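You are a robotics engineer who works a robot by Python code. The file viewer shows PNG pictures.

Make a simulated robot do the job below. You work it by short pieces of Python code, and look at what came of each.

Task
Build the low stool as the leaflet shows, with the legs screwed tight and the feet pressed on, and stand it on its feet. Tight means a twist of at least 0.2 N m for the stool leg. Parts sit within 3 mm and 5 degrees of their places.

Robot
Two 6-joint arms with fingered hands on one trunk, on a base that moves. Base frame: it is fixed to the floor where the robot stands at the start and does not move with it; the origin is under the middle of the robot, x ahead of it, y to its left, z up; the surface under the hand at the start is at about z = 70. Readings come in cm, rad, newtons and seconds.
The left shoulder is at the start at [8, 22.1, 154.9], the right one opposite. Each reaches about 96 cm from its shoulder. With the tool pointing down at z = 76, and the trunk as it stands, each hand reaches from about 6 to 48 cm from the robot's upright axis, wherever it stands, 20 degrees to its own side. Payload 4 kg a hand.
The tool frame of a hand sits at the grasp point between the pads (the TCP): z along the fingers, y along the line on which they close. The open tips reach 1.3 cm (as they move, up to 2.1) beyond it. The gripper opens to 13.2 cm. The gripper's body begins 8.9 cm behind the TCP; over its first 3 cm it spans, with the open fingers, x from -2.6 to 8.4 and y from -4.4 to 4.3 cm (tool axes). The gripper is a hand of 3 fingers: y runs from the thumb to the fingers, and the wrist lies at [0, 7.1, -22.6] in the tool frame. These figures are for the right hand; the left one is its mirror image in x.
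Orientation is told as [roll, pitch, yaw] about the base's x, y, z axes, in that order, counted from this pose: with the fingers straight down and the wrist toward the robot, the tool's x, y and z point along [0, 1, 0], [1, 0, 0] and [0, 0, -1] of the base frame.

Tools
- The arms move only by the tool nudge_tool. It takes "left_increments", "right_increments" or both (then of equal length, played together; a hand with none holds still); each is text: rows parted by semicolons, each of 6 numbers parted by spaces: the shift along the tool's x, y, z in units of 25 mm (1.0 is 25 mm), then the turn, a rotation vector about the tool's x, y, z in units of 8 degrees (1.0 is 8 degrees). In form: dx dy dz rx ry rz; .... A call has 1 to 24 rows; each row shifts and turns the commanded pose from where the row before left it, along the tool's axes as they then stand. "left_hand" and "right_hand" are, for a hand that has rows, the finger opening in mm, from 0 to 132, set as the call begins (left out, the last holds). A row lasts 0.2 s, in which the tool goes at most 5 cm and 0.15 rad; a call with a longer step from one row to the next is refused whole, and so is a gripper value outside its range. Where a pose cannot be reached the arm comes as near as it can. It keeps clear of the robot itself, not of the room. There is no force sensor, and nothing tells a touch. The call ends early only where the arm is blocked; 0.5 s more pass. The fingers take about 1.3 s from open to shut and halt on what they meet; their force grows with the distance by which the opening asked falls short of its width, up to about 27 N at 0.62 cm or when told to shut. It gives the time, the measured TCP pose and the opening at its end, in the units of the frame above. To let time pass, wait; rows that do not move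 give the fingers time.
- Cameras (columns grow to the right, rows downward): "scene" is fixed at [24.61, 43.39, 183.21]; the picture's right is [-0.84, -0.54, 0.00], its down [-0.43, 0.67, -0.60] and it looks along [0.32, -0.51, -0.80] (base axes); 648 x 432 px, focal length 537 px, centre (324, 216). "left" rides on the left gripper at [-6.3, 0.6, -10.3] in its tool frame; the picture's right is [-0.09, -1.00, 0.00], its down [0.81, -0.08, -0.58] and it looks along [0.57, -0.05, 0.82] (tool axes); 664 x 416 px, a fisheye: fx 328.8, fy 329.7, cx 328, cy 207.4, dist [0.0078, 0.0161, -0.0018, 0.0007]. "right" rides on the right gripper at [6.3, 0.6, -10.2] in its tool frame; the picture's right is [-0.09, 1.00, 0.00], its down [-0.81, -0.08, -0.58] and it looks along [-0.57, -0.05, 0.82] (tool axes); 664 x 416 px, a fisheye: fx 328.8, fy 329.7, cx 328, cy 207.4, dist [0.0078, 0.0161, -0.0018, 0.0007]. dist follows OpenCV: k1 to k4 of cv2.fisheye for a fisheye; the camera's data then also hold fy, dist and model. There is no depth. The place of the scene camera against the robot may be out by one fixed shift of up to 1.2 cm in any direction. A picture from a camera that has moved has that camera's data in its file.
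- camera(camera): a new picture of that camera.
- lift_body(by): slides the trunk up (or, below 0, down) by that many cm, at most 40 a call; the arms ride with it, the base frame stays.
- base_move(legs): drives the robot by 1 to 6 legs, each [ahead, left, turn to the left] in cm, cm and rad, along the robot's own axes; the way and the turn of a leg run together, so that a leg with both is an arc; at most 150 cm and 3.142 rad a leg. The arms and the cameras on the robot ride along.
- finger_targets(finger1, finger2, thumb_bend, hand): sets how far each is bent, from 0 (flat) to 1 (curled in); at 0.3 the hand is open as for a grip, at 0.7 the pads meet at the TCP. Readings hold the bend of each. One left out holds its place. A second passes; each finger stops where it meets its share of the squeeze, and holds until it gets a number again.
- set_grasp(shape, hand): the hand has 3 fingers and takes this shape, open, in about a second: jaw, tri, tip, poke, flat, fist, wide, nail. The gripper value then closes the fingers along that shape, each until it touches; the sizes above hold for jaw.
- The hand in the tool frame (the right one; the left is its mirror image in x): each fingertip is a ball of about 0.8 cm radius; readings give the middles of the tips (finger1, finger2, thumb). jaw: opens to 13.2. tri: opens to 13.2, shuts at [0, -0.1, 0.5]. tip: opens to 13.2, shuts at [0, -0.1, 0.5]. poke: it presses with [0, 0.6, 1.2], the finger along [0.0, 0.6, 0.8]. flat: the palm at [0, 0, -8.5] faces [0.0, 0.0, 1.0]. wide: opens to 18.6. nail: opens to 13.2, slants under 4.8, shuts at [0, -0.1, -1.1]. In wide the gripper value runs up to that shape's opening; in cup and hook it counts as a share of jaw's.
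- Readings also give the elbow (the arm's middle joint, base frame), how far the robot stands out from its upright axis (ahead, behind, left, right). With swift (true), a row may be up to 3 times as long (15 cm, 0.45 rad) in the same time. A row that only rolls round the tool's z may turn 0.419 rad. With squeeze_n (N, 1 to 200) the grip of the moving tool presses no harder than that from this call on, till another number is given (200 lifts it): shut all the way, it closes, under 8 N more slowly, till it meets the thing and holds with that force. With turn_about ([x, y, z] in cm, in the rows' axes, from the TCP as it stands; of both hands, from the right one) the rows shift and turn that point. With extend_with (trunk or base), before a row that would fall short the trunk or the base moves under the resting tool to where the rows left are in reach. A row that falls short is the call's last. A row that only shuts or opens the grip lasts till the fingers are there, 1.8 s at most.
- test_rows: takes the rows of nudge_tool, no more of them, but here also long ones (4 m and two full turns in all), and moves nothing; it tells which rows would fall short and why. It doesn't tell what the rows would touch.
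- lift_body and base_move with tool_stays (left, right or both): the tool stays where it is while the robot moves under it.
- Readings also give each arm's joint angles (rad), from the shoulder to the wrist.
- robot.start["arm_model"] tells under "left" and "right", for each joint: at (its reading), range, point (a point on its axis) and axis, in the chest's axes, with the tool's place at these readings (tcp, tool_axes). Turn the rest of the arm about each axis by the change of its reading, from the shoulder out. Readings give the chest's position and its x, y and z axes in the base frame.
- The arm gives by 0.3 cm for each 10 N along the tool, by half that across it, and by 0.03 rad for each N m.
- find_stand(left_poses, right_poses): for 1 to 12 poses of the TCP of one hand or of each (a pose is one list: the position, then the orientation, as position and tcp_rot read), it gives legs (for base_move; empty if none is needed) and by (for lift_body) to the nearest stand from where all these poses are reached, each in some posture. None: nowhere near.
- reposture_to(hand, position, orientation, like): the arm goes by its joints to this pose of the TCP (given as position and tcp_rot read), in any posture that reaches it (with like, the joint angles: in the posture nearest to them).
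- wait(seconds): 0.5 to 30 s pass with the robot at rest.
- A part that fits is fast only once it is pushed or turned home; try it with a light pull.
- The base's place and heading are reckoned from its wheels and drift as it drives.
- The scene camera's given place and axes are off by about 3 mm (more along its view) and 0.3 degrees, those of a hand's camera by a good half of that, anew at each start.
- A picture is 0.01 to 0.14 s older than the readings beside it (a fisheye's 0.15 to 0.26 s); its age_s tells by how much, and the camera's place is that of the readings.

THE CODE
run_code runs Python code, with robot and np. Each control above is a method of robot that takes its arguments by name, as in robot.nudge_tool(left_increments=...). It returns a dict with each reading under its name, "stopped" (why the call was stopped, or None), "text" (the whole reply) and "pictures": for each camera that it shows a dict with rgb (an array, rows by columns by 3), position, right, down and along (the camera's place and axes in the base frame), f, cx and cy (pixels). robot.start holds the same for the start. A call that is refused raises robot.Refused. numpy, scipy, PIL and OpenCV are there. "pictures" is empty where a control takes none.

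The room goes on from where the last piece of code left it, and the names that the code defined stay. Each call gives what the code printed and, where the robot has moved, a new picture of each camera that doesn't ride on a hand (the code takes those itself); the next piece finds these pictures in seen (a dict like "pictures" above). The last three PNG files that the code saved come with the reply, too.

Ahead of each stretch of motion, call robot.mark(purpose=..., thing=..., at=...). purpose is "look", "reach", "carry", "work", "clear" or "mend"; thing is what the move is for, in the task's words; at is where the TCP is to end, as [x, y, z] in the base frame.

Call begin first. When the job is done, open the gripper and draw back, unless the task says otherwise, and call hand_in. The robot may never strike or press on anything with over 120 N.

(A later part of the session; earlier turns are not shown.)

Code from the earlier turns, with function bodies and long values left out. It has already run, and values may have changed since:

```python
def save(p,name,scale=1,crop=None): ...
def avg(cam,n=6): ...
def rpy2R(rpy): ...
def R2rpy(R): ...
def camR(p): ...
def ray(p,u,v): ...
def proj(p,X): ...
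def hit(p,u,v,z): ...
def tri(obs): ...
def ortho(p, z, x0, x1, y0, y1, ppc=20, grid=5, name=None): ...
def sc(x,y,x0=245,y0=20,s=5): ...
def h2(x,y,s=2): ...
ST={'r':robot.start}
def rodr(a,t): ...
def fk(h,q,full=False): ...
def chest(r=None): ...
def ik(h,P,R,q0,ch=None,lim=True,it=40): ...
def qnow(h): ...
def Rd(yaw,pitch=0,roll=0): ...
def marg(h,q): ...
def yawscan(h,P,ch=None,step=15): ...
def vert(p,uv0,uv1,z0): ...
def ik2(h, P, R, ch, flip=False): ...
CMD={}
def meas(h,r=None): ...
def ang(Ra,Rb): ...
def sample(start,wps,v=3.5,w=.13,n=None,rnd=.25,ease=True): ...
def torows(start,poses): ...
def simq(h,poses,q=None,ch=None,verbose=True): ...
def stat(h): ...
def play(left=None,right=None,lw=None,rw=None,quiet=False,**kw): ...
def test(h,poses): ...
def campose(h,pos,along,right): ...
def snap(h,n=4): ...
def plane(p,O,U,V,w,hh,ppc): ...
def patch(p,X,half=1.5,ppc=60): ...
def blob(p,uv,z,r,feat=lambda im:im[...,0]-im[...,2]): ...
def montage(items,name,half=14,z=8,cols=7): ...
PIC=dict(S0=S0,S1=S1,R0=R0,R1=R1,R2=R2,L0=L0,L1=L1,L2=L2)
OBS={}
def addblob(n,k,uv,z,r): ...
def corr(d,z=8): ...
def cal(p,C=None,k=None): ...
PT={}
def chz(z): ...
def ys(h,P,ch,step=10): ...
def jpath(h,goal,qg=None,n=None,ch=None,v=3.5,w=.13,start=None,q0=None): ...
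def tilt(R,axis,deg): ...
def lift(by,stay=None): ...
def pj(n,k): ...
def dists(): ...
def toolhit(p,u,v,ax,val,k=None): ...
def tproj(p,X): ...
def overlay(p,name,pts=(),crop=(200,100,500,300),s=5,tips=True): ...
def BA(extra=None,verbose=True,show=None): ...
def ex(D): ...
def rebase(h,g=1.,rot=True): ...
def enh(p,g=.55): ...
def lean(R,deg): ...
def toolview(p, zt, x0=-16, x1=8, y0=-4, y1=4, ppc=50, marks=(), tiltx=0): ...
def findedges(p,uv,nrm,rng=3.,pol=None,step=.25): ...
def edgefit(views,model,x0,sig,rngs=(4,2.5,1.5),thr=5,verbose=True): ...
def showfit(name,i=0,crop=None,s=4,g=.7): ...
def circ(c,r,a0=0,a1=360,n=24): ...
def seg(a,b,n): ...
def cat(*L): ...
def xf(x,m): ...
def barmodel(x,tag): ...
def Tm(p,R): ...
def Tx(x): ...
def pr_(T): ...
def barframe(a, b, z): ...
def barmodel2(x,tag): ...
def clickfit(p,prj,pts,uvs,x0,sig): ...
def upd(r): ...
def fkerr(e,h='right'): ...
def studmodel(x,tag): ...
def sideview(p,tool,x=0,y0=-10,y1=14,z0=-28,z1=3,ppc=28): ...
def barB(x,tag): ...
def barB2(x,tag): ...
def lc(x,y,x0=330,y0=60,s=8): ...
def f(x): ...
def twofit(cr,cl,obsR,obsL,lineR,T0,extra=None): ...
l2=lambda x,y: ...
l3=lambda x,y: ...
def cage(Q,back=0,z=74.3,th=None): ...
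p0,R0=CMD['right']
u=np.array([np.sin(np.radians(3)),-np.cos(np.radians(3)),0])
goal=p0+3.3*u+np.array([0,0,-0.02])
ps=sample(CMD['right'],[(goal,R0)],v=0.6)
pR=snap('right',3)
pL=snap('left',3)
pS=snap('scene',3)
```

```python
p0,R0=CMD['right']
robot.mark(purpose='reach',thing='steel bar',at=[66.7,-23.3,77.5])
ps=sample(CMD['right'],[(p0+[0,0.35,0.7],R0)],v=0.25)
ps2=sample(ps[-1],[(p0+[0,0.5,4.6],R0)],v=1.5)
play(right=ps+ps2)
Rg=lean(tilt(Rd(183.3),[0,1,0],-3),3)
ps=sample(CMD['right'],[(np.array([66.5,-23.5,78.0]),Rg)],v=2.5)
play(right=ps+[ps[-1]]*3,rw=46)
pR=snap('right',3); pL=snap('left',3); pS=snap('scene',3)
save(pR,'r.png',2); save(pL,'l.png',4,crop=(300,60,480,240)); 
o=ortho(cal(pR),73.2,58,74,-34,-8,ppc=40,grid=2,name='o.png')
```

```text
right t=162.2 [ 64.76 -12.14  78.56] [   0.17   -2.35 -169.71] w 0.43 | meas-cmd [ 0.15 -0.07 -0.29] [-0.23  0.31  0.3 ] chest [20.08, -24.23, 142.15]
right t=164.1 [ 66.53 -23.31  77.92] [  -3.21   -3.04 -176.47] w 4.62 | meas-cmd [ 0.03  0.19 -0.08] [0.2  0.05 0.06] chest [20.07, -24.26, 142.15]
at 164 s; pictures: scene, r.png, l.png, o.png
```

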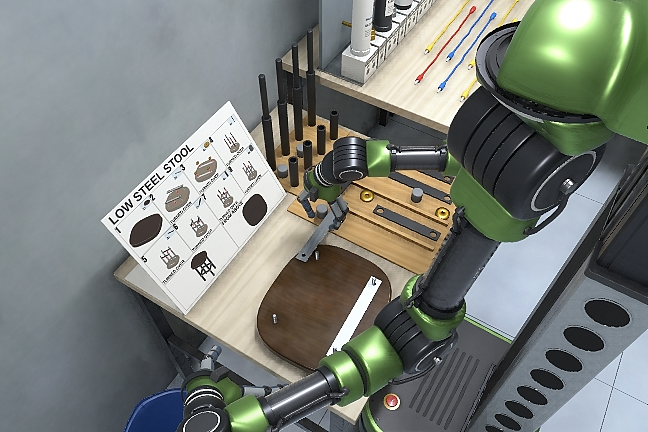

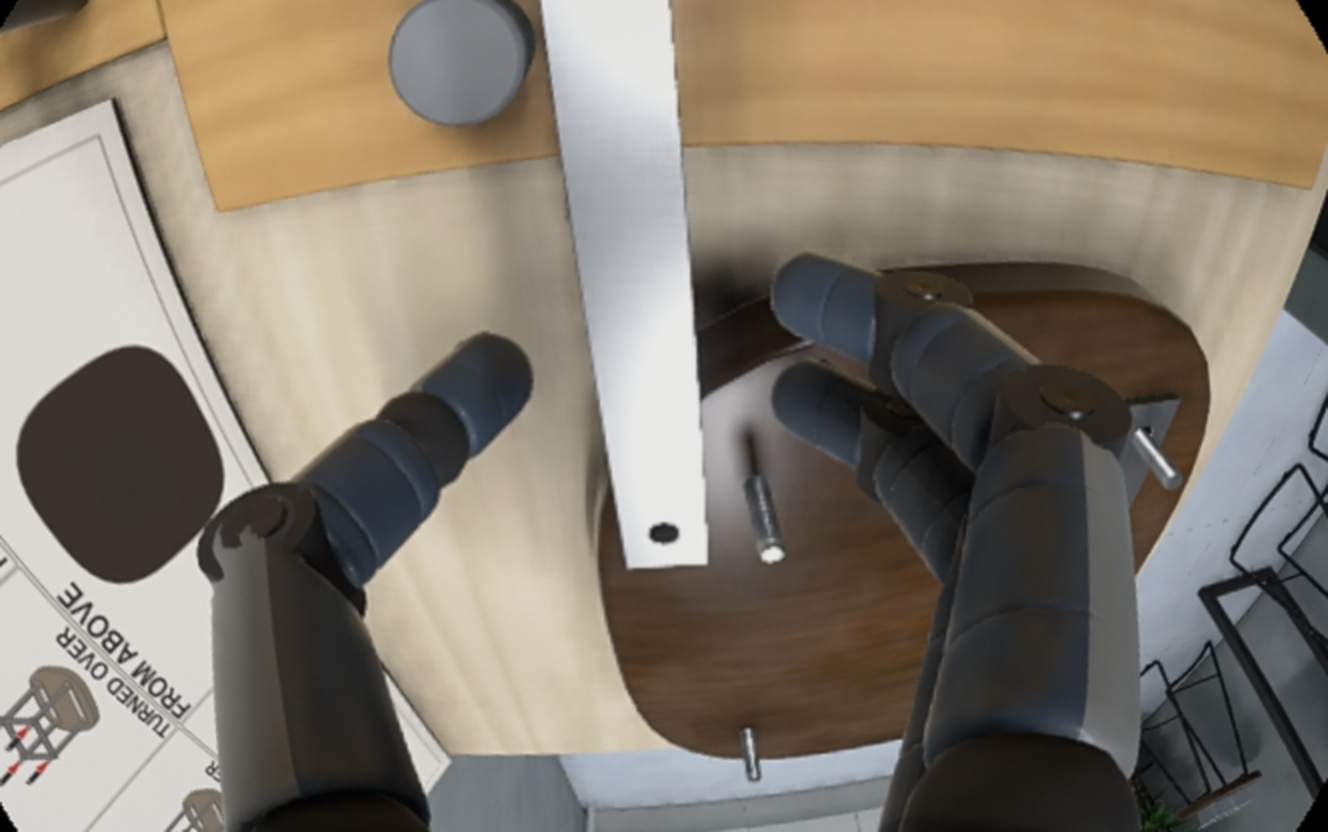

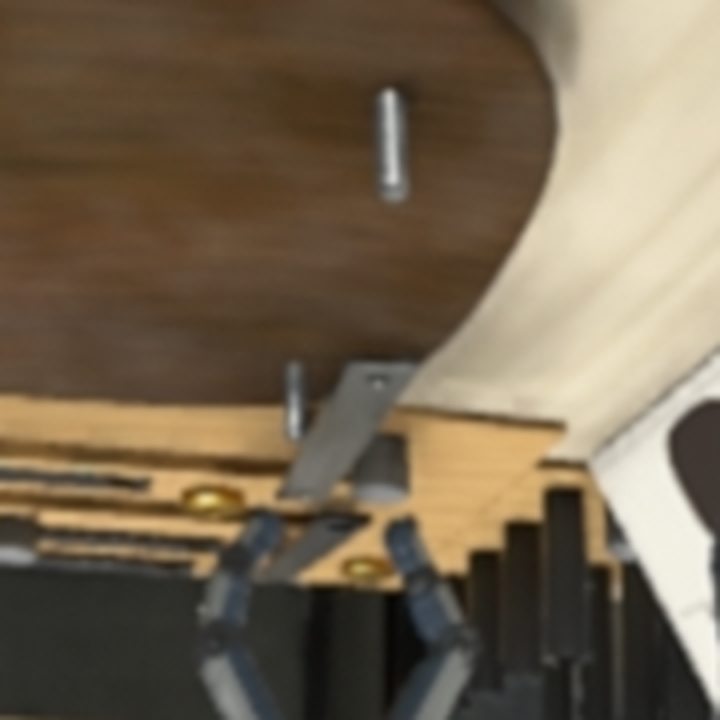

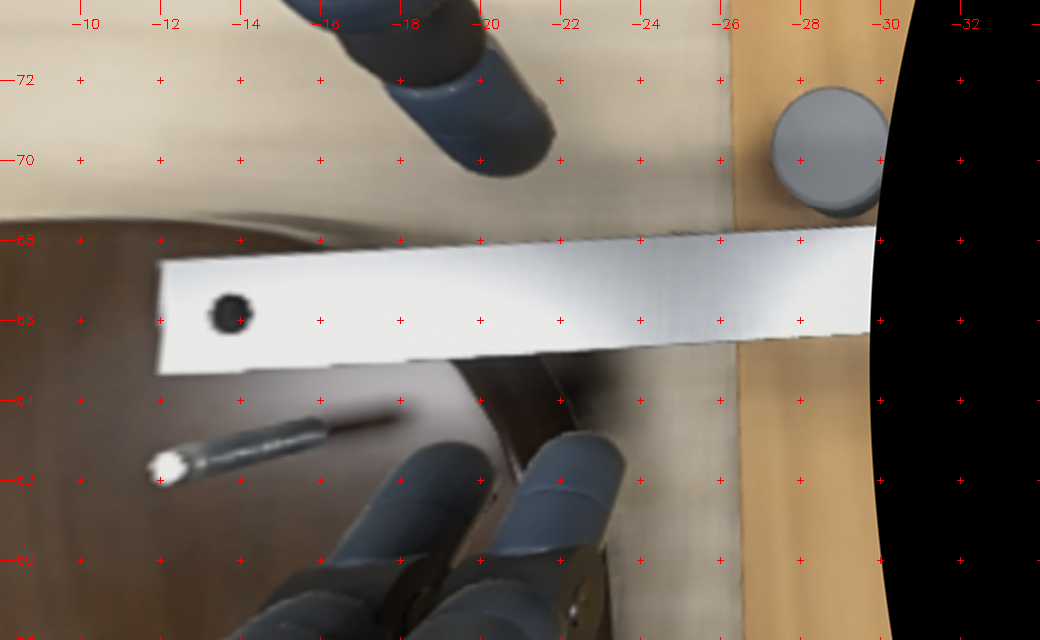

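```python
Rg=lean(tilt(Rd(183.05),[0,1,0],-3),4.5)
top=np.array([66.67,-23.45,73.08])
goal=top-0.25*Rg[:,2]
rebase('right')
robot.mark(purpose='reach',thing='steel bar',at=[float(v) for v in goal])
ps=sample(CMD['right'],[(goal+[0,0,1.5],Rg),(goal,Rg)],v=1.0)
play(right=ps+[ps[-1]]*3,rw=40)
print(goal)
pR=snap('right',3); pL=snap('left',3)
save(pR,'r.png',2); save(pL,'l.png',6,crop=(330,120,450,220)); 
o=ortho(cal(pR),73.1,60,72,-30,-10,ppc=50,grid=1,name='o.png')
print(ST['r']['right_fingertips'])
```

```text
right t=166.0 [ 66.69 -23.71  73.37] [  -2.46   -4.81 -176.36] w 3.99 | meas-cmd [-0.   -0.25  0.04] [-0.56  0.29  0.4 ] chest [20.08, -24.28, 142.15]
[ 66.69 -23.46  73.33]
[[1.15, 2.76, 0.5], [-1.29, 2.8, 0.47], [0.0, -2.97, 0.42]]
at 166 s; pictures: scene, r.png, l.png, o.png
```

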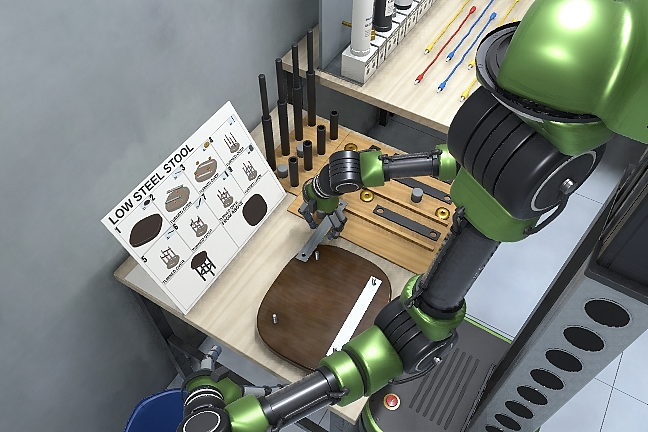

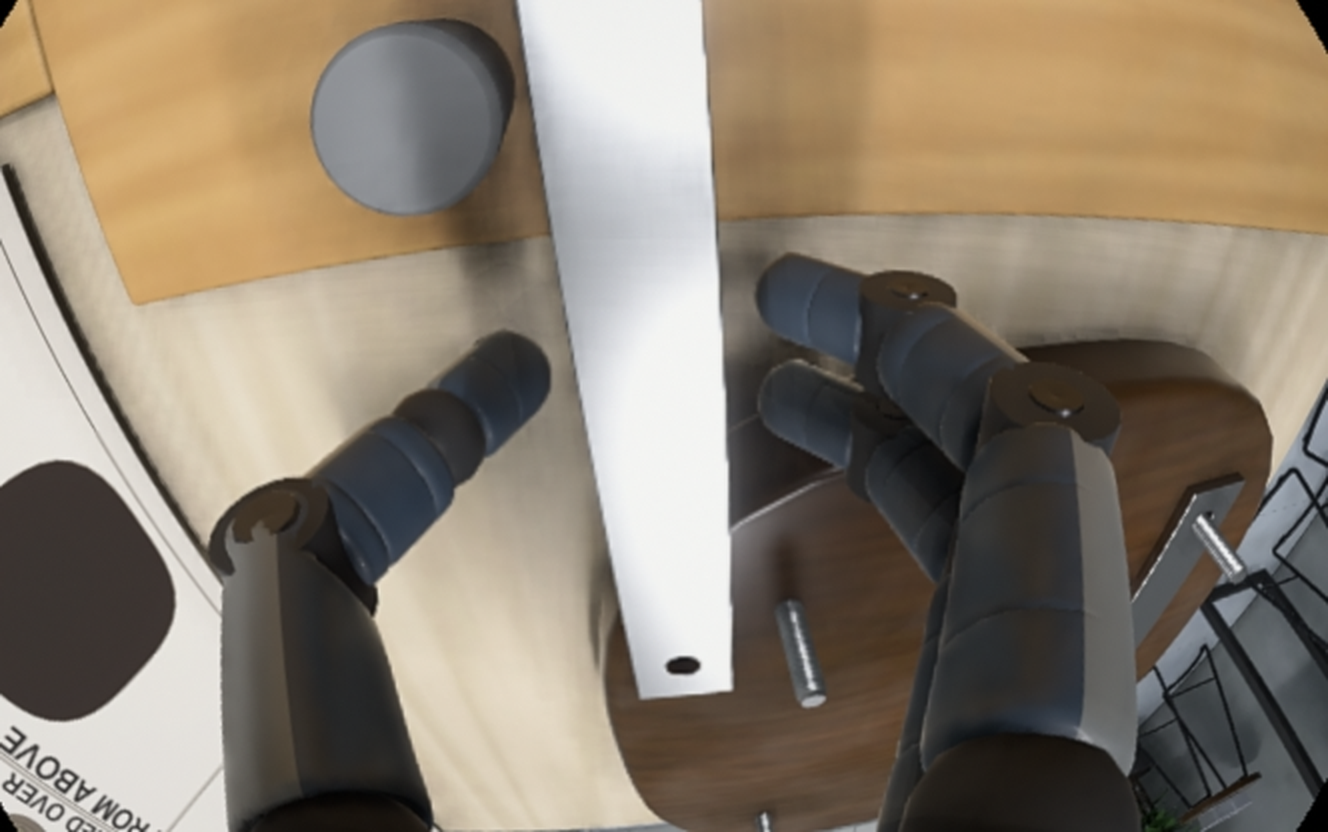

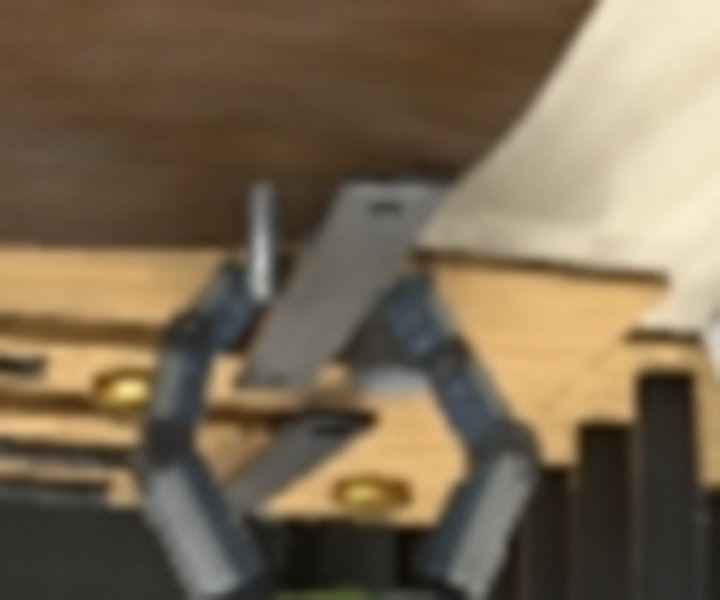

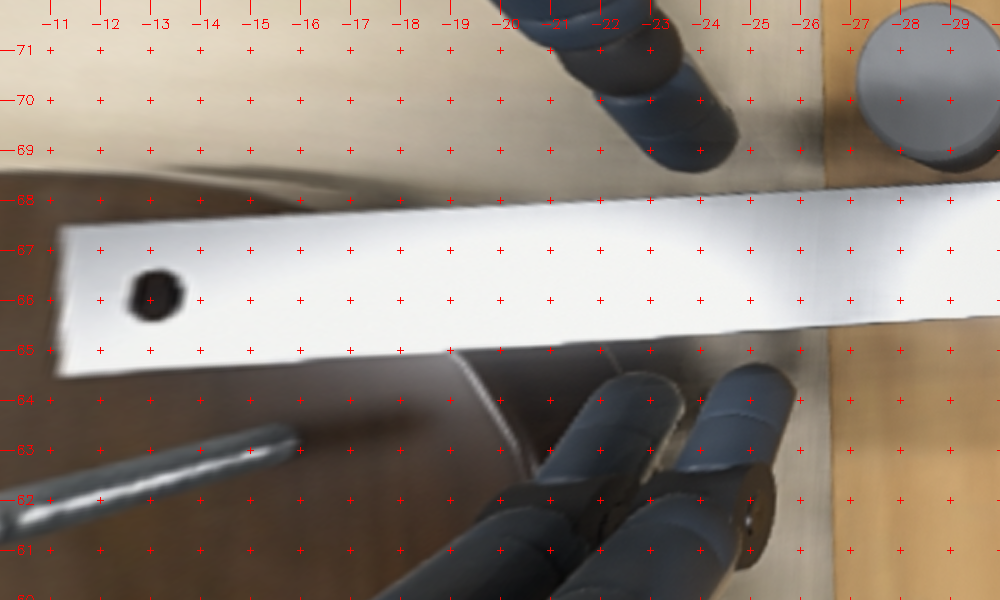

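```python
robot.mark(purpose='reach',thing='steel bar',at=[66.7,-23.6,73.35])
c=CMD['right']
play(right=[c]*2,rw=31)
play(right=[c]*3,rw=22.5)
pR=snap('right',3); pL=snap('left',3)
save(pR,'r.png',2); save(pL,'l.png',6,crop=(330,120,450,220)); 
print(ST['r']['right_fingertips'],ST['r']['right_bend'])
pR0=pR
```

```text
right t=167.3 [ 66.7  -23.71  73.38] [  -2.46   -4.81 -176.36] w 3.1 | meas-cmd [ 0.01 -0.25  0.05] [-0.56  0.29  0.4 ] chest [20.08, -24.28, 142.15]
right t=168.9 [ 66.7  -23.71  73.34] [  -2.46   -4.81 -176.36] w 2.68 | meas-cmd [ 0.01 -0.25  0.01] [-0.56  0.29  0.4 ] chest [20.09, -24.28, 142.15]
[[1.23, 2.07, 0.55], [-1.2, 2.03, 0.5], [0.08, -1.89, 0.29]] [0.63, 0.63, 0.62]
at 169 s; pictures: scene, r.png, l.png
```

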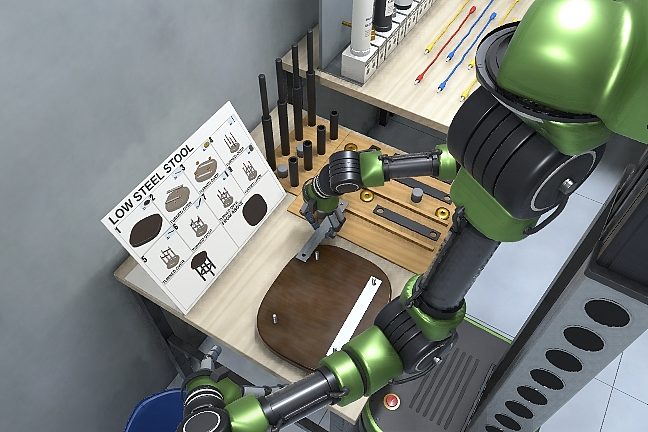

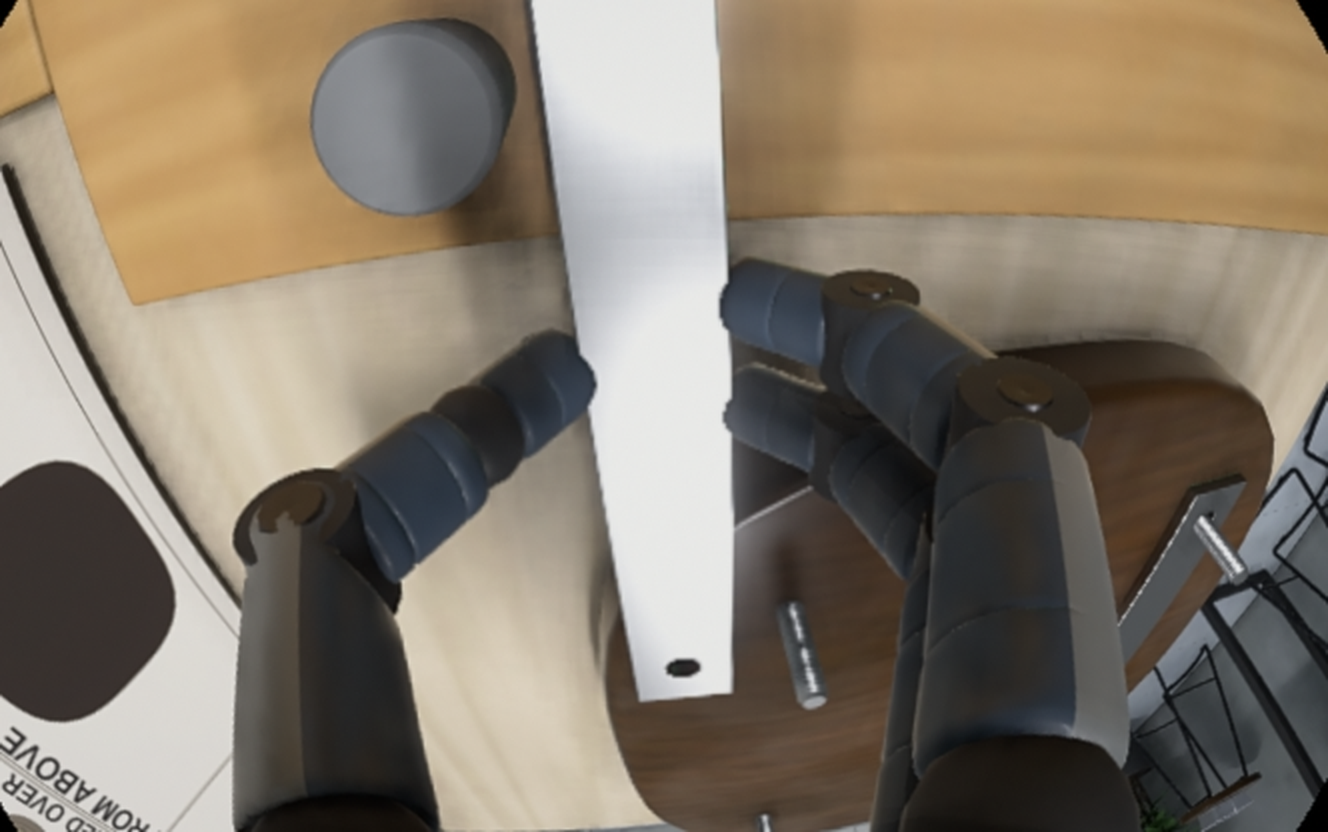

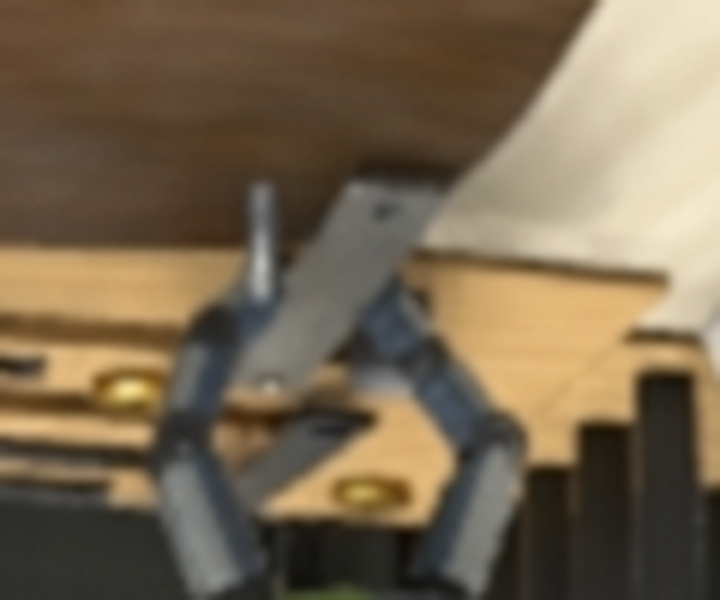

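```python
p0,R0=CMD['right']
robot.mark(purpose='carry',thing='steel bar',at=[62.7,-6.0,77.6])
ps=sample(CMD['right'],[(p0+[0,0,1.2],R0)],v=0.4)
play(right=ps+[ps[-1]]*1)
print(ST['r']['right_fingertips'],ST['r']['right_width'])
if ST['r']['right_width']>2.45:
    Rl=lean(tilt(Rd(183.3),[0,1,0],0),1)
    ps=sample(CMD['right'],[(p0+[-0.2,0.6,4.6],Rl)],v=0.9,w=0.02)
    play(right=ps+[ps[-1]]*2)
pR=snap('right',3); pL=snap('left',3)
save(pR,'r.png',2); save(pL,'l.png',6,crop=(330,120,450,220)); 
print(ST['r']['right_fingertips'],ST['r']['right_bend'])
```

```text
right t=170.4 [ 66.81 -23.61  74.46] [  -2.46   -4.81 -176.36] w 2.58 | meas-cmd [ 0.12 -0.15 -0.07] [-0.56  0.29  0.4 ] chest [20.1, -24.28, 142.15]
[[1.23, 2.07, 0.55], [-1.18, 1.87, 0.45], [0.05, -1.96, 0.22]] 2.58
right t=172.8 [ 66.71 -23.06  77.82] [   0.17   -1.2  -176.64] w 2.58 | meas-cmd [ 0.22 -0.2  -0.11] [-0.18  0.19  0.06] chest [20.1, -24.27, 142.15]
[[1.23, 2.07, 0.55], [-1.18, 1.87, 0.45], [0.05, -1.96, 0.22]] [0.63, 0.63, 0.62]
at 173 s; pictures: scene, r.png, l.png
```

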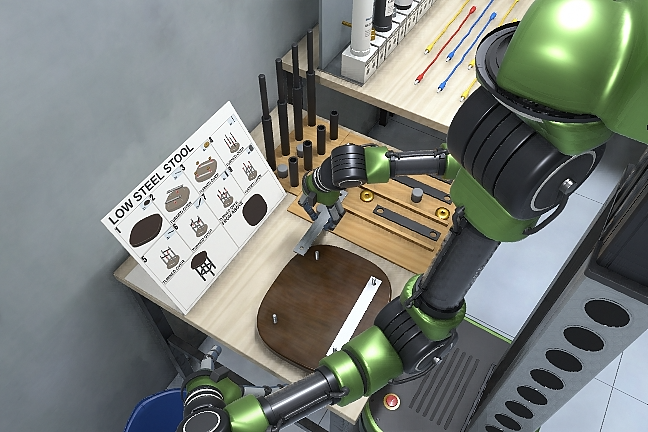

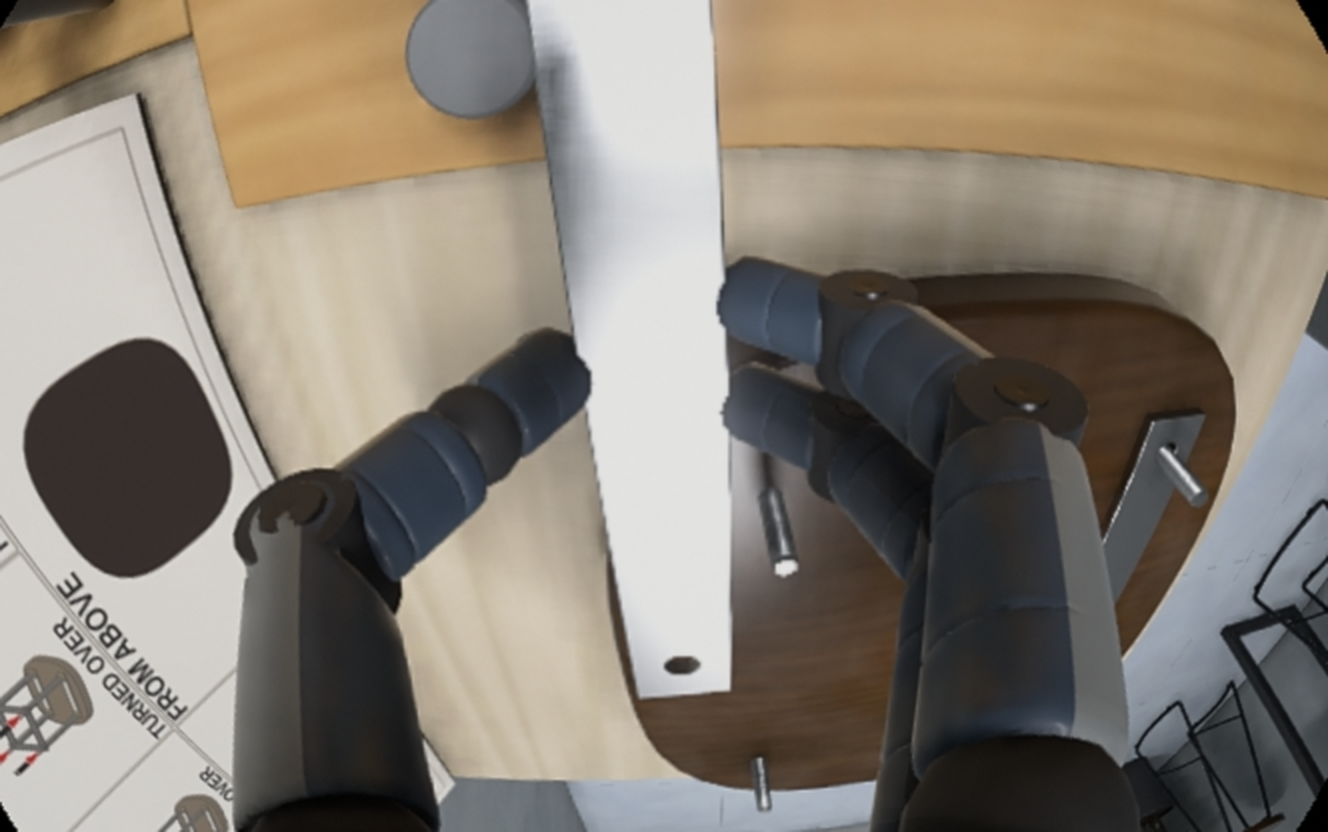

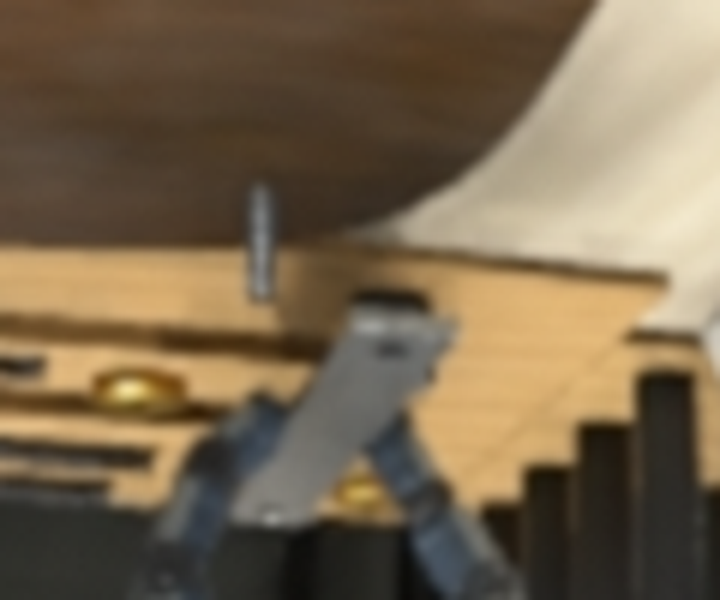

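```python
cr=cal(pR); cl=cal(pL,k='L3')
Tt=Tm(*meas('right'))
def tri2(rays):
    A=np.zeros((3,3));b=np.zeros(3)
    for o,d in rays:
        d=d/np.linalg.norm(d);M=np.eye(3)-np.outer(d,d);A+=M;b+=M@o
    X=np.linalg.solve(A,b)
    return X,[float(np.linalg.norm(np.cross(X-o,d/np.linalg.norm(d)))) for o,d in rays]
def RY(p,uv):
    r=ray(p,uv[0],uv[1])
    if isinstance(r,tuple): return r
    return (np.array(p['position'],float),np.array(r))
print(h2(682,665),lc(390,348,330,120,6))
X,e=tri2([RY(cr,h2(682,665)),RY(cl,lc(390,348,330,120,6))]); print('far hole',X,e, np.linalg.inv(Tt)@np.r_[X,1])
for z in (77.0,77.3,77.6): 
    N=hit(cl,*lc(272,516,330,120,6),z); print(z,N,np.linalg.norm(N-X))
print(PT['s2'],PT['s4'])
```

```text
(340.5, 332.0) (394.5, 177.5)
far hole [ 66.19 -13.79  77.78] [0.012490863199597703, 0.012490863199551413] [-9.29 -0.02  0.02  1.  ]
77.0 [ 67.68 -35.7   77.  ] 21.974120859661383
77.3 [ 67.43 -34.45  77.3 ] 20.711587280305444
77.6 [ 67.18 -33.21  77.6 ] 19.45410216446508
[ 63.31 -15.55  75.98] [62.14  3.44 75.97]
at 173 s; pictures: none, as the robot has not moved
```

```python
hf=(np.linalg.inv(Tt)@np.r_[X,1])[:3]
Nn=hit(cl,*lc(272,516,330,120,6),77.7); hn=(np.linalg.inv(Tt)@np.r_[Nn,1])[:3]
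print(hf,hn)
rebase('right')
Rl=lean(Rd(184.1),1)
goal=np.r_[PT['s4'][:2],77.2]-Rl@hf
print(goal, goal+Rl@hn)
robot.mark(purpose='carry',thing='steel bar',at=[float(v) for v in goal])
p0=CMD['right'][0]
ps=sample(CMD['right'],[(np.array([65.5,-14,78.4]),Rl),(goal+[0,0,0.8],Rl),(goal,Rl)],v=1.5)
play(right=ps+[ps[-1]]*4)
pR=snap('right',4); pL=snap('left',4)
save(pR,'r.png',6,crop=(280,260,400,380)); save(pL,'l.png',8,crop=(330,60,440,190)); 
print(ST['r']['right_fingertips'],ST['r']['right_bend'])
```

```text
[-9.29 -0.02  0.02] [9.75 0.18 0.15]
[62.78 -5.83 77.22] [ 63.3  -15.56  77.07]
right t=176.5 [62.69 -6.06 77.11] [   0.34   -1.2  -176.07] w 2.58 | meas-cmd [-0.09 -0.23 -0.11] [-0.36  0.18 -0.16] chest [20.1, -24.18, 142.15]
[[1.23, 2.07, 0.55], [-1.18, 1.87, 0.45], [0.05, -1.96, 0.22]] [0.63, 0.63, 0.62]
at 177 s; pictures: scene, r.png, l.png
```

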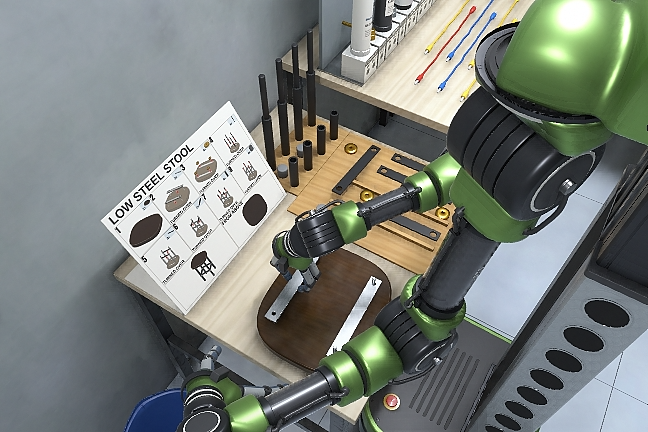

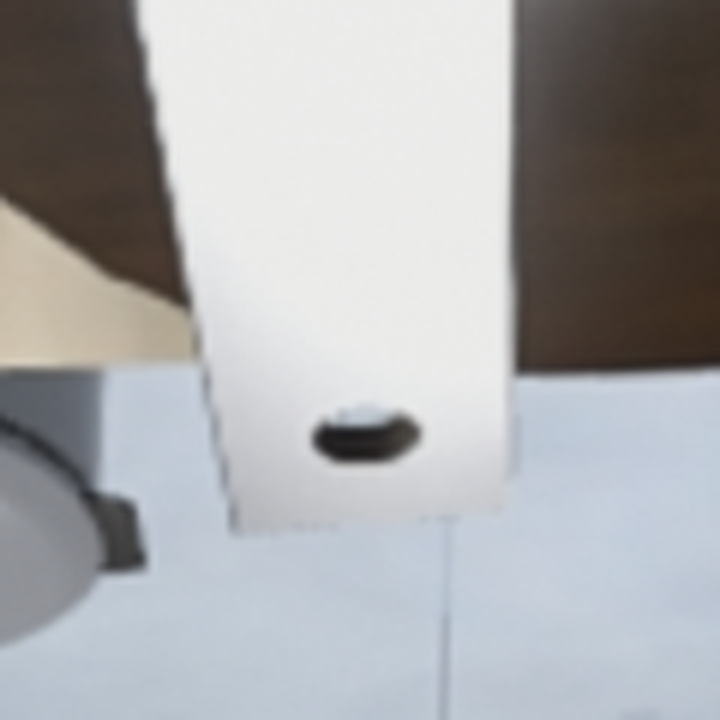

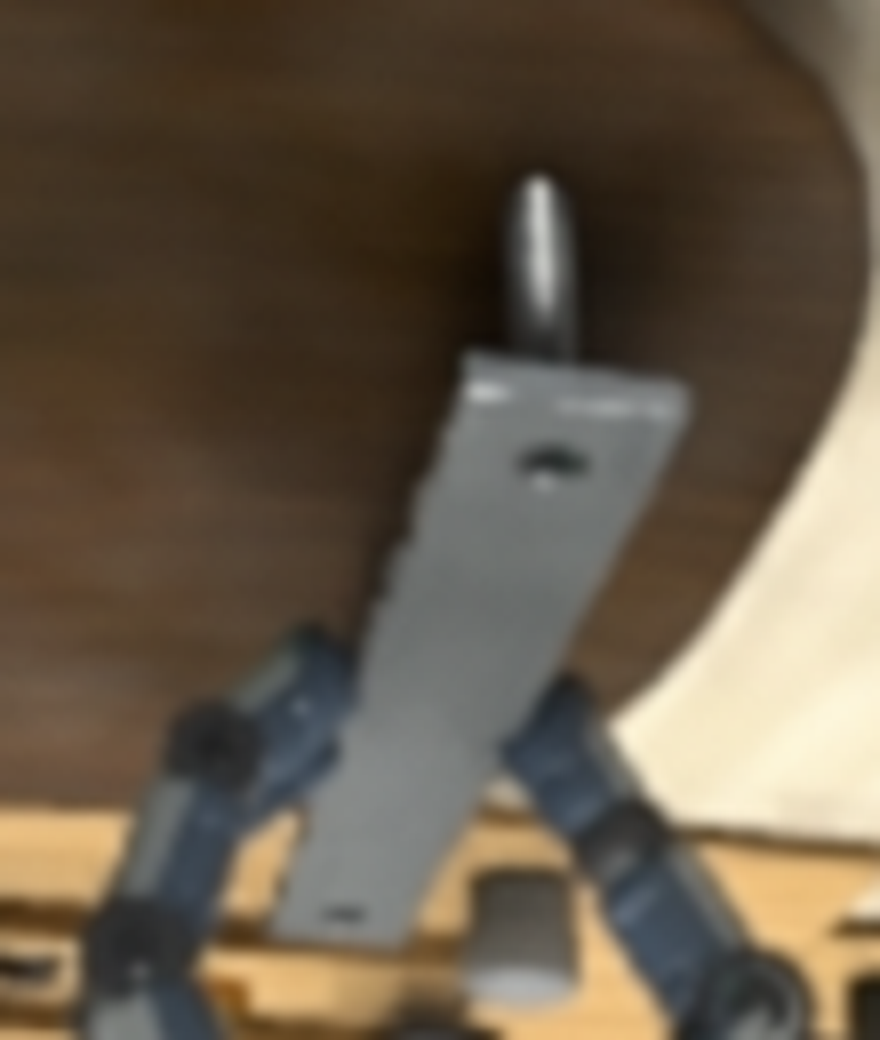

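```python
cr=cal(pR); cl=cal(pL,k='L3')
Tt=Tm(*meas('right'))
X,e=tri2([RY(cr,lc(366,434,280,260,6)),RY(cl,lc(552,466,330,60,8))]); print('far hole',X,e, np.linalg.inv(Tt)@np.r_[X,1])
print('pred far',Tt@np.r_[hf,1],'pred near',Tt@np.r_[hn,1])
for z in (76.8,76.9,77.0,77.1): 
    N=hit(cl,*lc(343,915,330,60,8),z); print(z,N,np.linalg.norm(N-X))
for n in ('s2','s4'):
    for z in (73,75.98,77.1):
        uv=np.array(proj(cl,np.r_[PT[n][:2],z])); print(n,z,(uv-[330,60]+0.5)*8)
# far-end corners
for a,b in (((233,533),(690,412)),((506,513),(470,388))):
    Y,e=tri2([RY(cr,lc(*a,280,260,6)),RY(cl,lc(*b,330,60,8))]); print(Y,e)
pS=snap('scene',6); save(pS,'s.png',10,crop=(255,265,325,335))
save(pR,'r.png',2)
```

```text
far hole [62.05  3.33 77.2 ] [0.08587541356040564, 0.08587541356040652] [-9.41  0.   -0.14  1.  ]
pred far [62.07  3.21 77.04  1.  ] pred near [ 63.17 -15.8   77.02   1.  ]
76.8 [ 63.17 -15.83  76.8 ] 19.196729862226963
76.9 [ 63.12 -15.54  76.9 ] 18.90351010800635
77.0 [ 63.06 -15.26  77.  ] 18.610851201717328
77.1 [ 63.01 -14.97  77.1 ] 18.318780023522574
s2 73 [355.43 729.28]
s2 75.98 [353.43 870.98]
s2 77.1 [352.47 925.71]
s4 73 [544.45 186.74]
s4 75.98 [552.09 378.14]
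s4 77.1 [554.59 454.52]
[63.34  5.08 77.19] [0.07133782998043946, 0.07133782998043055]
[60.63  4.92 77.17] [0.05864942501482123, 0.058649425014822384]
at 177 s; pictures: s.png, r.png
```

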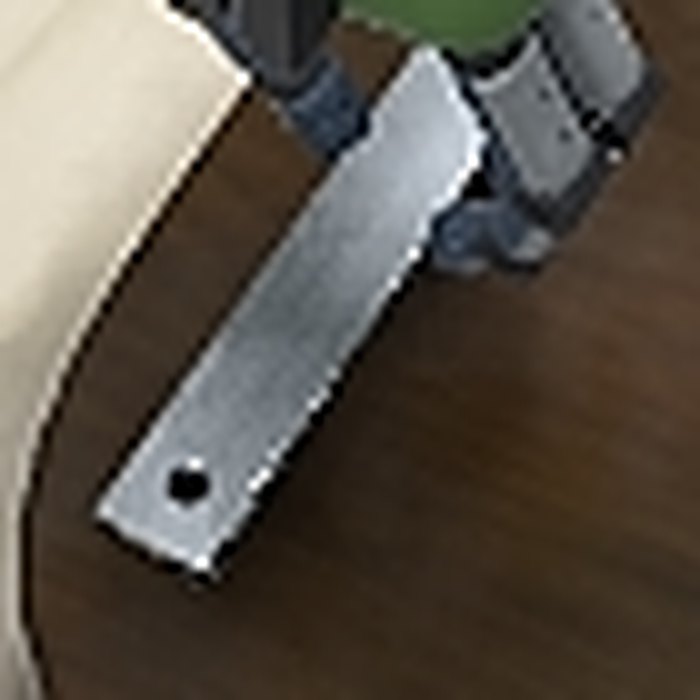

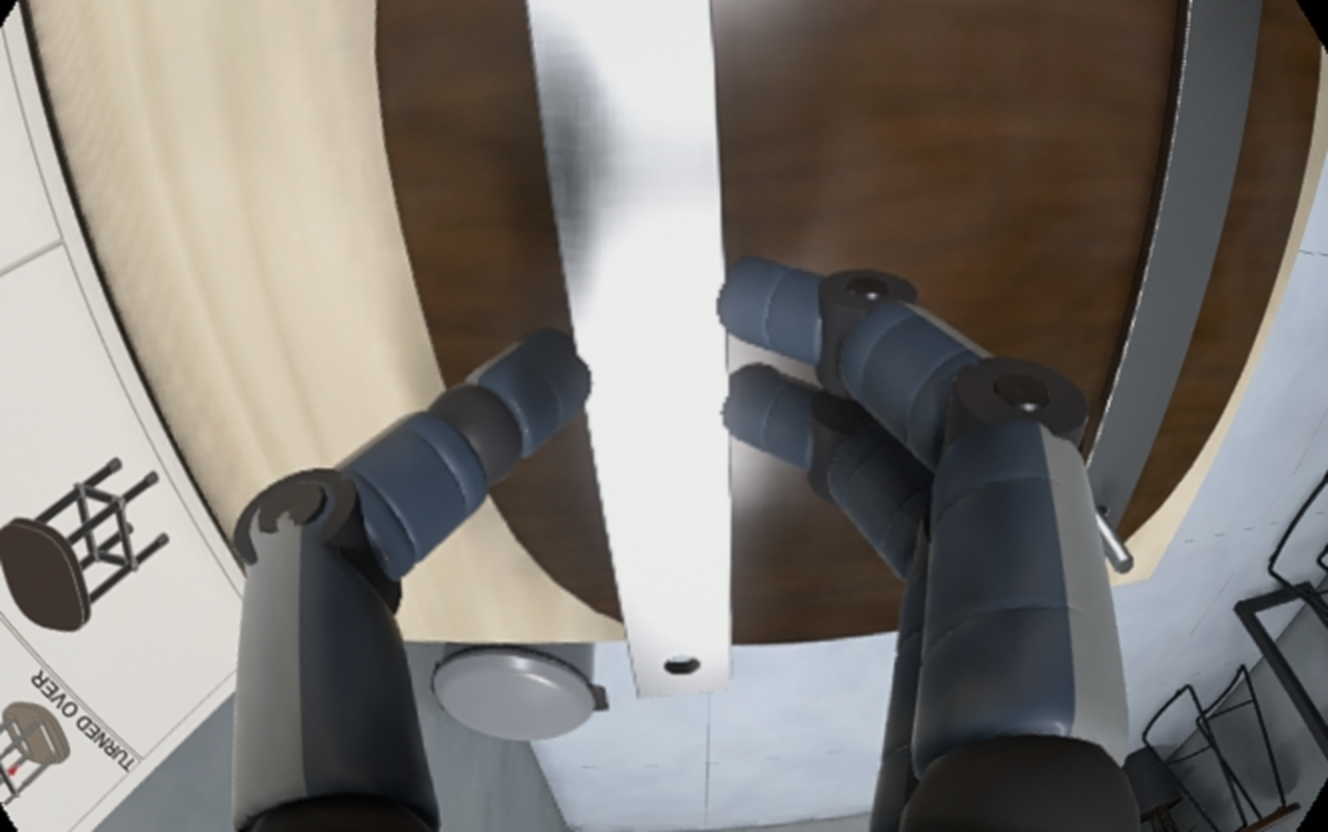

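```python
print([ (k,PIC[k].get('hand')) for k in PIC.keys()])
print({k:list(v.keys()) if hasattr(v,'keys') else v for k,v in list(OBS.items())[:6]} if hasattr(OBS,'items') else OBS[:10])
cs=cal(pS)
Hs=hit(cs,*lc(188,484,255,265,10),77.15); print('scene hole',Hs)
for n in ('s1','s3','s4'):
    print(n,proj(cs,PT[n]),proj(cr,PT[n]),proj(cl,PT[n]))
from PIL import Image, ImageDraw
def zoom(p,c,pts,half=14,z=20):
    uv=np.array(proj(c,pts[0])); x0=int(uv[0])-half; y0=int(uv[1])-half
    im=Image.fromarray(np.clip(p['rgb'],0,255).astype(np.uint8)).crop((x0,y0,x0+2*half,y0+2*half)).resize((2*half*z,2*half*z),Image.BICUBIC)
    d=ImageDraw.Draw(im)
    for X_ in pts:
        q=(np.array(proj(c,X_))-[x0,y0]+0.5)*z
        d.line([q[0]-5,q[1],q[0]+5,q[1]],fill=(255,0,0)); d.line([q[0],q[1]-5,q[0],q[1]+5],fill=(255,0,0))
    return im
def ring(C,r,n=12): return [np.array(C)+[r*np.cos(a),r*np.sin(a),0] for a in np.linspace(0,2*np.pi,n,endpoint=False)]
def row(ims,name):
    W=sum(i.width for i in ims); H=max(i.height for i in ims); o=Image.new('RGB',(W,H)); x=0
    for i in ims: o.paste(i,(x,0)); x+=i.width
    o.save(name)
def studpts(n): return [PT[n]]+ring(PT[n]-[0,0,0.1],0.4,8)+ring(np.r_[PT[n][:2],73.4],0.4,8)
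row([zoom(pR,cr,studpts('s3'),20,12),zoom(pL,cl,studpts('s3'),20,12),zoom(pL,cl,[PT['s4']]+ring(np.r_[PT['s4'][:2],73.05],0.4,8)+ring(np.r_[PT['s4'][:2],74.5],0.4,8)+ring(np.r_[PT['s4'][:2],77.15],0.5,8),28,9)],'z.png')
```

```text
[('S0', None), ('S1', None), ('R0', 'right'), ('R1', 'right'), ('R2', 'right'), ('L0', 'left'), ('L1', 'left'), ('L2', 'left'), ('R3', 'right'), ('R4', 'right'), ('L3', 'left'), ('R5', 'right'), ('R6', 'right'), ('R7', 'right'), ('R8', 'right'), ('R10', 'right'), ('R17', 'right'), ('R24', 'right'), ('R25', 'right'), ('R27', 'right'), ('R30', 'right'), ('L9', 'left'), ('R33', 'right')]
{('A1', 'S1'): array([411.14, 256.3 ]), ('A1', 'R1'): array([318.84,  28.81]), ('A1', 'R2'): array([321.72,  31.04]), ('A2', 'S1'): array([344.22, 223.94]), ('A2', 'R1'): array([342.68, 226.69]), ('A2', 'R2'): array([344.84, 227.76])}
scene hole [62.14  3.49 77.15]
s1 [373.54 278.03] [650.4  -38.05] [277.32 163.19]
s3 [334.29 346.55] [560.19 283.34] [251.93  99.65]
s4 [273.82 315.18] [336.43 315.93] [398.51 106.67]
at 177 s; pictures: z.png
```

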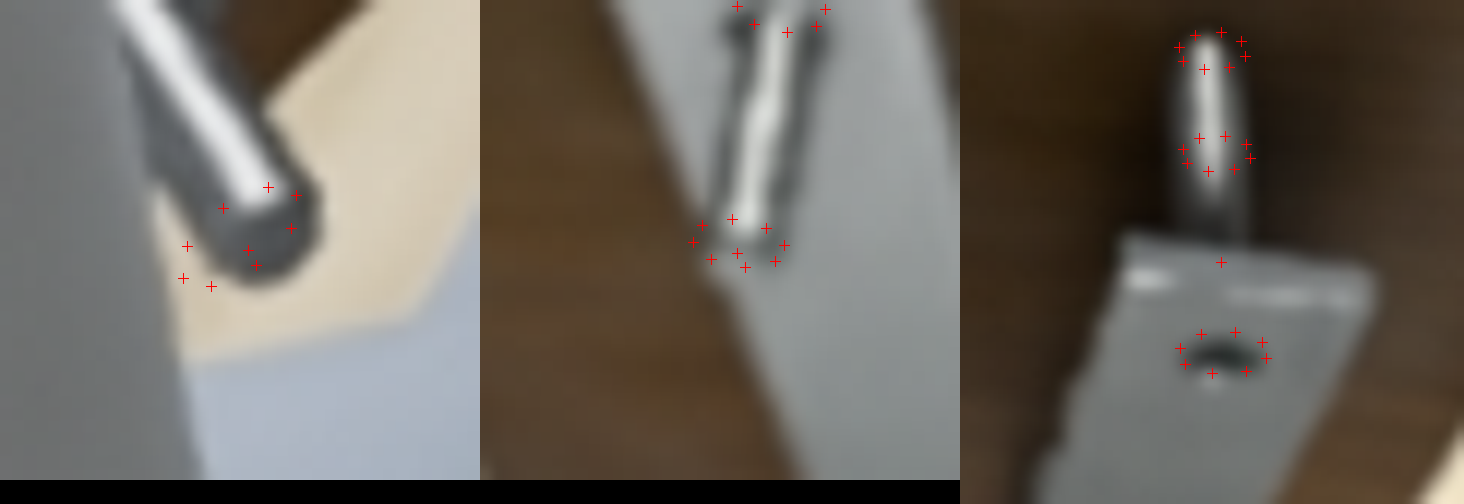

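```python
p0,R0=CMD['right']
m0=meas('right')[0].copy()
robot.mark(purpose='carry',thing='steel bar',at=[62.75,-5.9,74.6])
ps=sample(CMD['right'],[(p0+[0.03,0.04,-1.3],R0)],v=0.25)
play(right=ps+[ps[-1]]*3)
print(meas('right')[0]-m0)
pR=snap('right',4); pL=snap('left',4); pS=snap('scene',4)
save(pR,'r.png',6,crop=(280,260,400,380)); save(pL,'l.png',8,crop=(330,60,440,190)); save(pS,'s.png',10,crop=(255,265,325,335))
print(ST['r']['right_fingertips'],ST['r']['right_bend'])
```

```text
right t=179.2 [62.68 -5.87 75.72] [   0.11   -0.92 -176.18] w 2.13 | meas-cmd [-0.13 -0.08 -0.2 ] [-0.11 -0.09 -0.28] chest [20.08, -24.2, 142.16]
[-0.01  0.19 -1.39]
[[1.15, 1.91, 0.52], [-1.25, 1.75, 0.5], [-0.06, -2.03, 0.44]] [0.63, 0.64, 0.63]
at 179 s; pictures: scene, r.png, l.png, s.png
```

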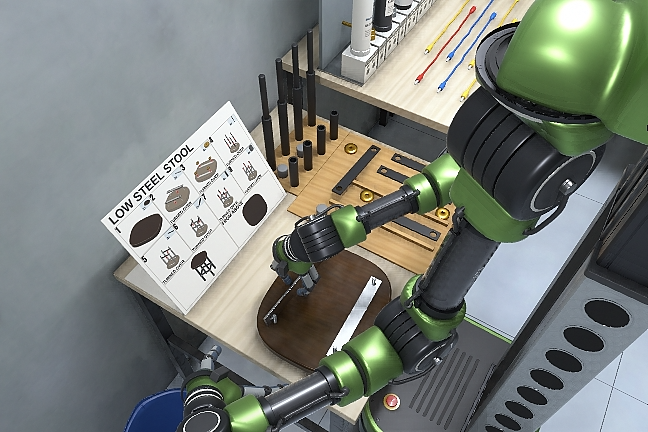

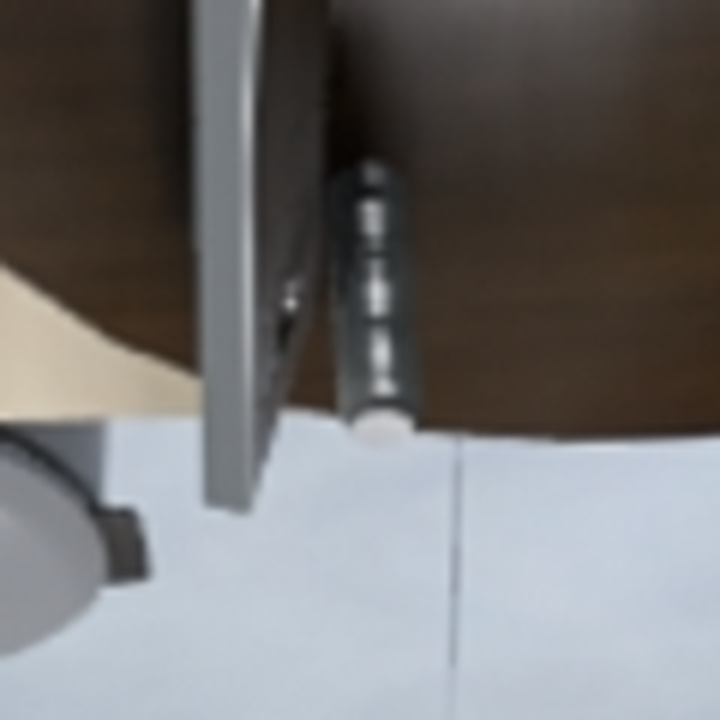

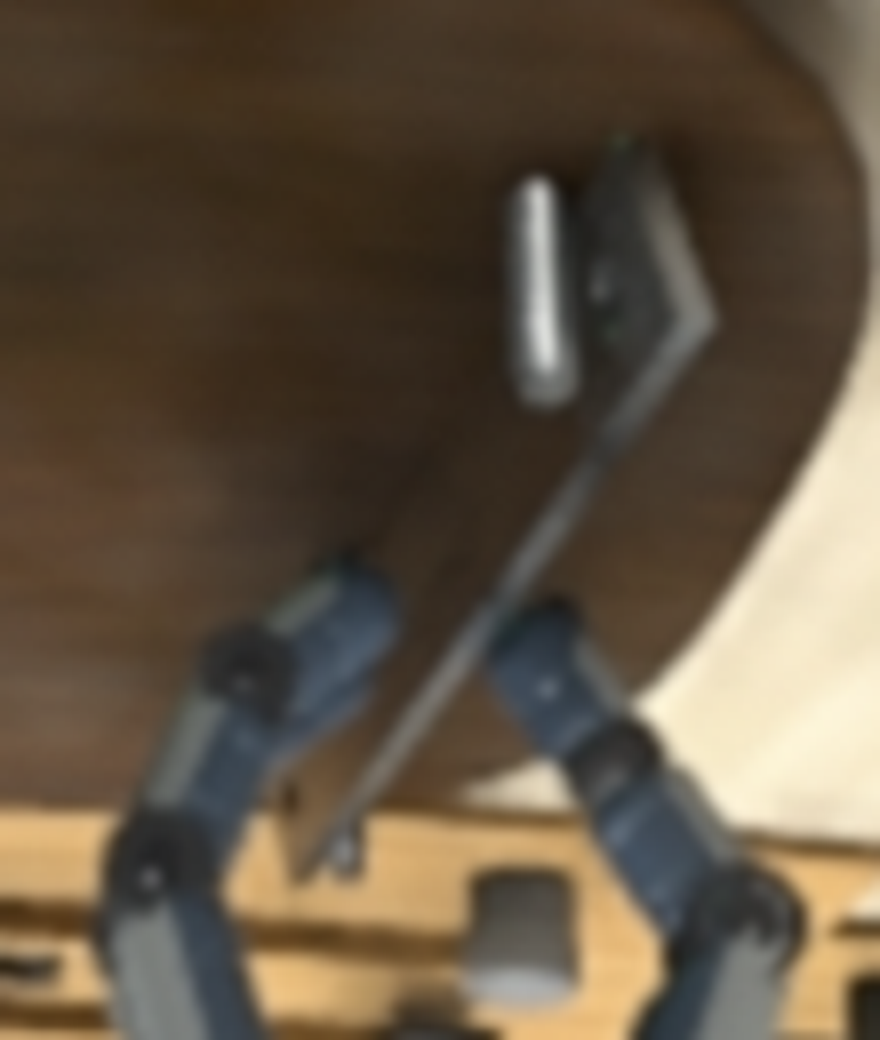

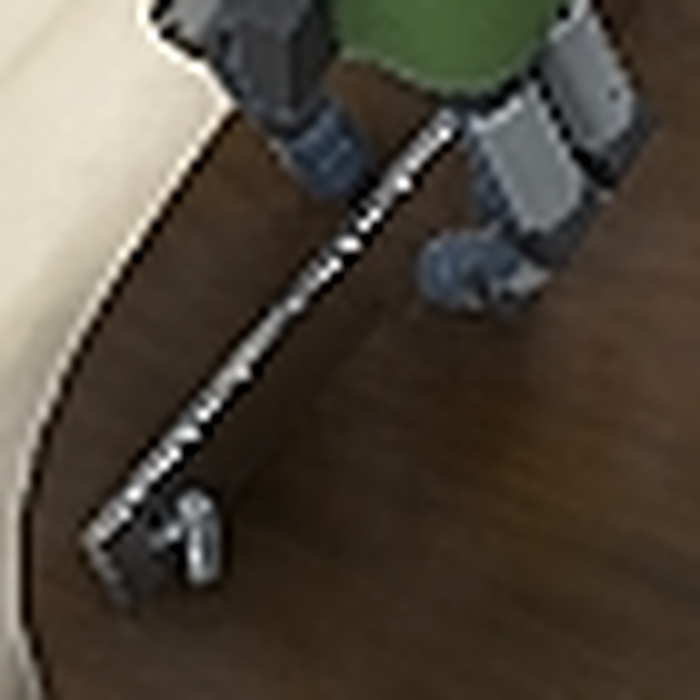

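```python
pR=snap('right',6); pL=snap('left',6); pS=snap('scene',6)
cr=cal(pR); cl=cal(pL,k='L3'); cs=cal(pS)
save(enh(pR) if False else pR,'r.png',2)
def gam(p,g=0.6):
    q=dict(p); q['rgb']=(255*(np.clip(np.asarray(p['rgb'],float),0,255)/255)**g).astype(np.uint8); return q
save(gam(pR),'r.png',2); save(gam(pL),'l.png',8,crop=(330,60,440,190)); save(gam(pS),'s.png',10,crop=(255,245,345,335))
```

```text
at 179 s; pictures: r.png, l.png, s.png
```

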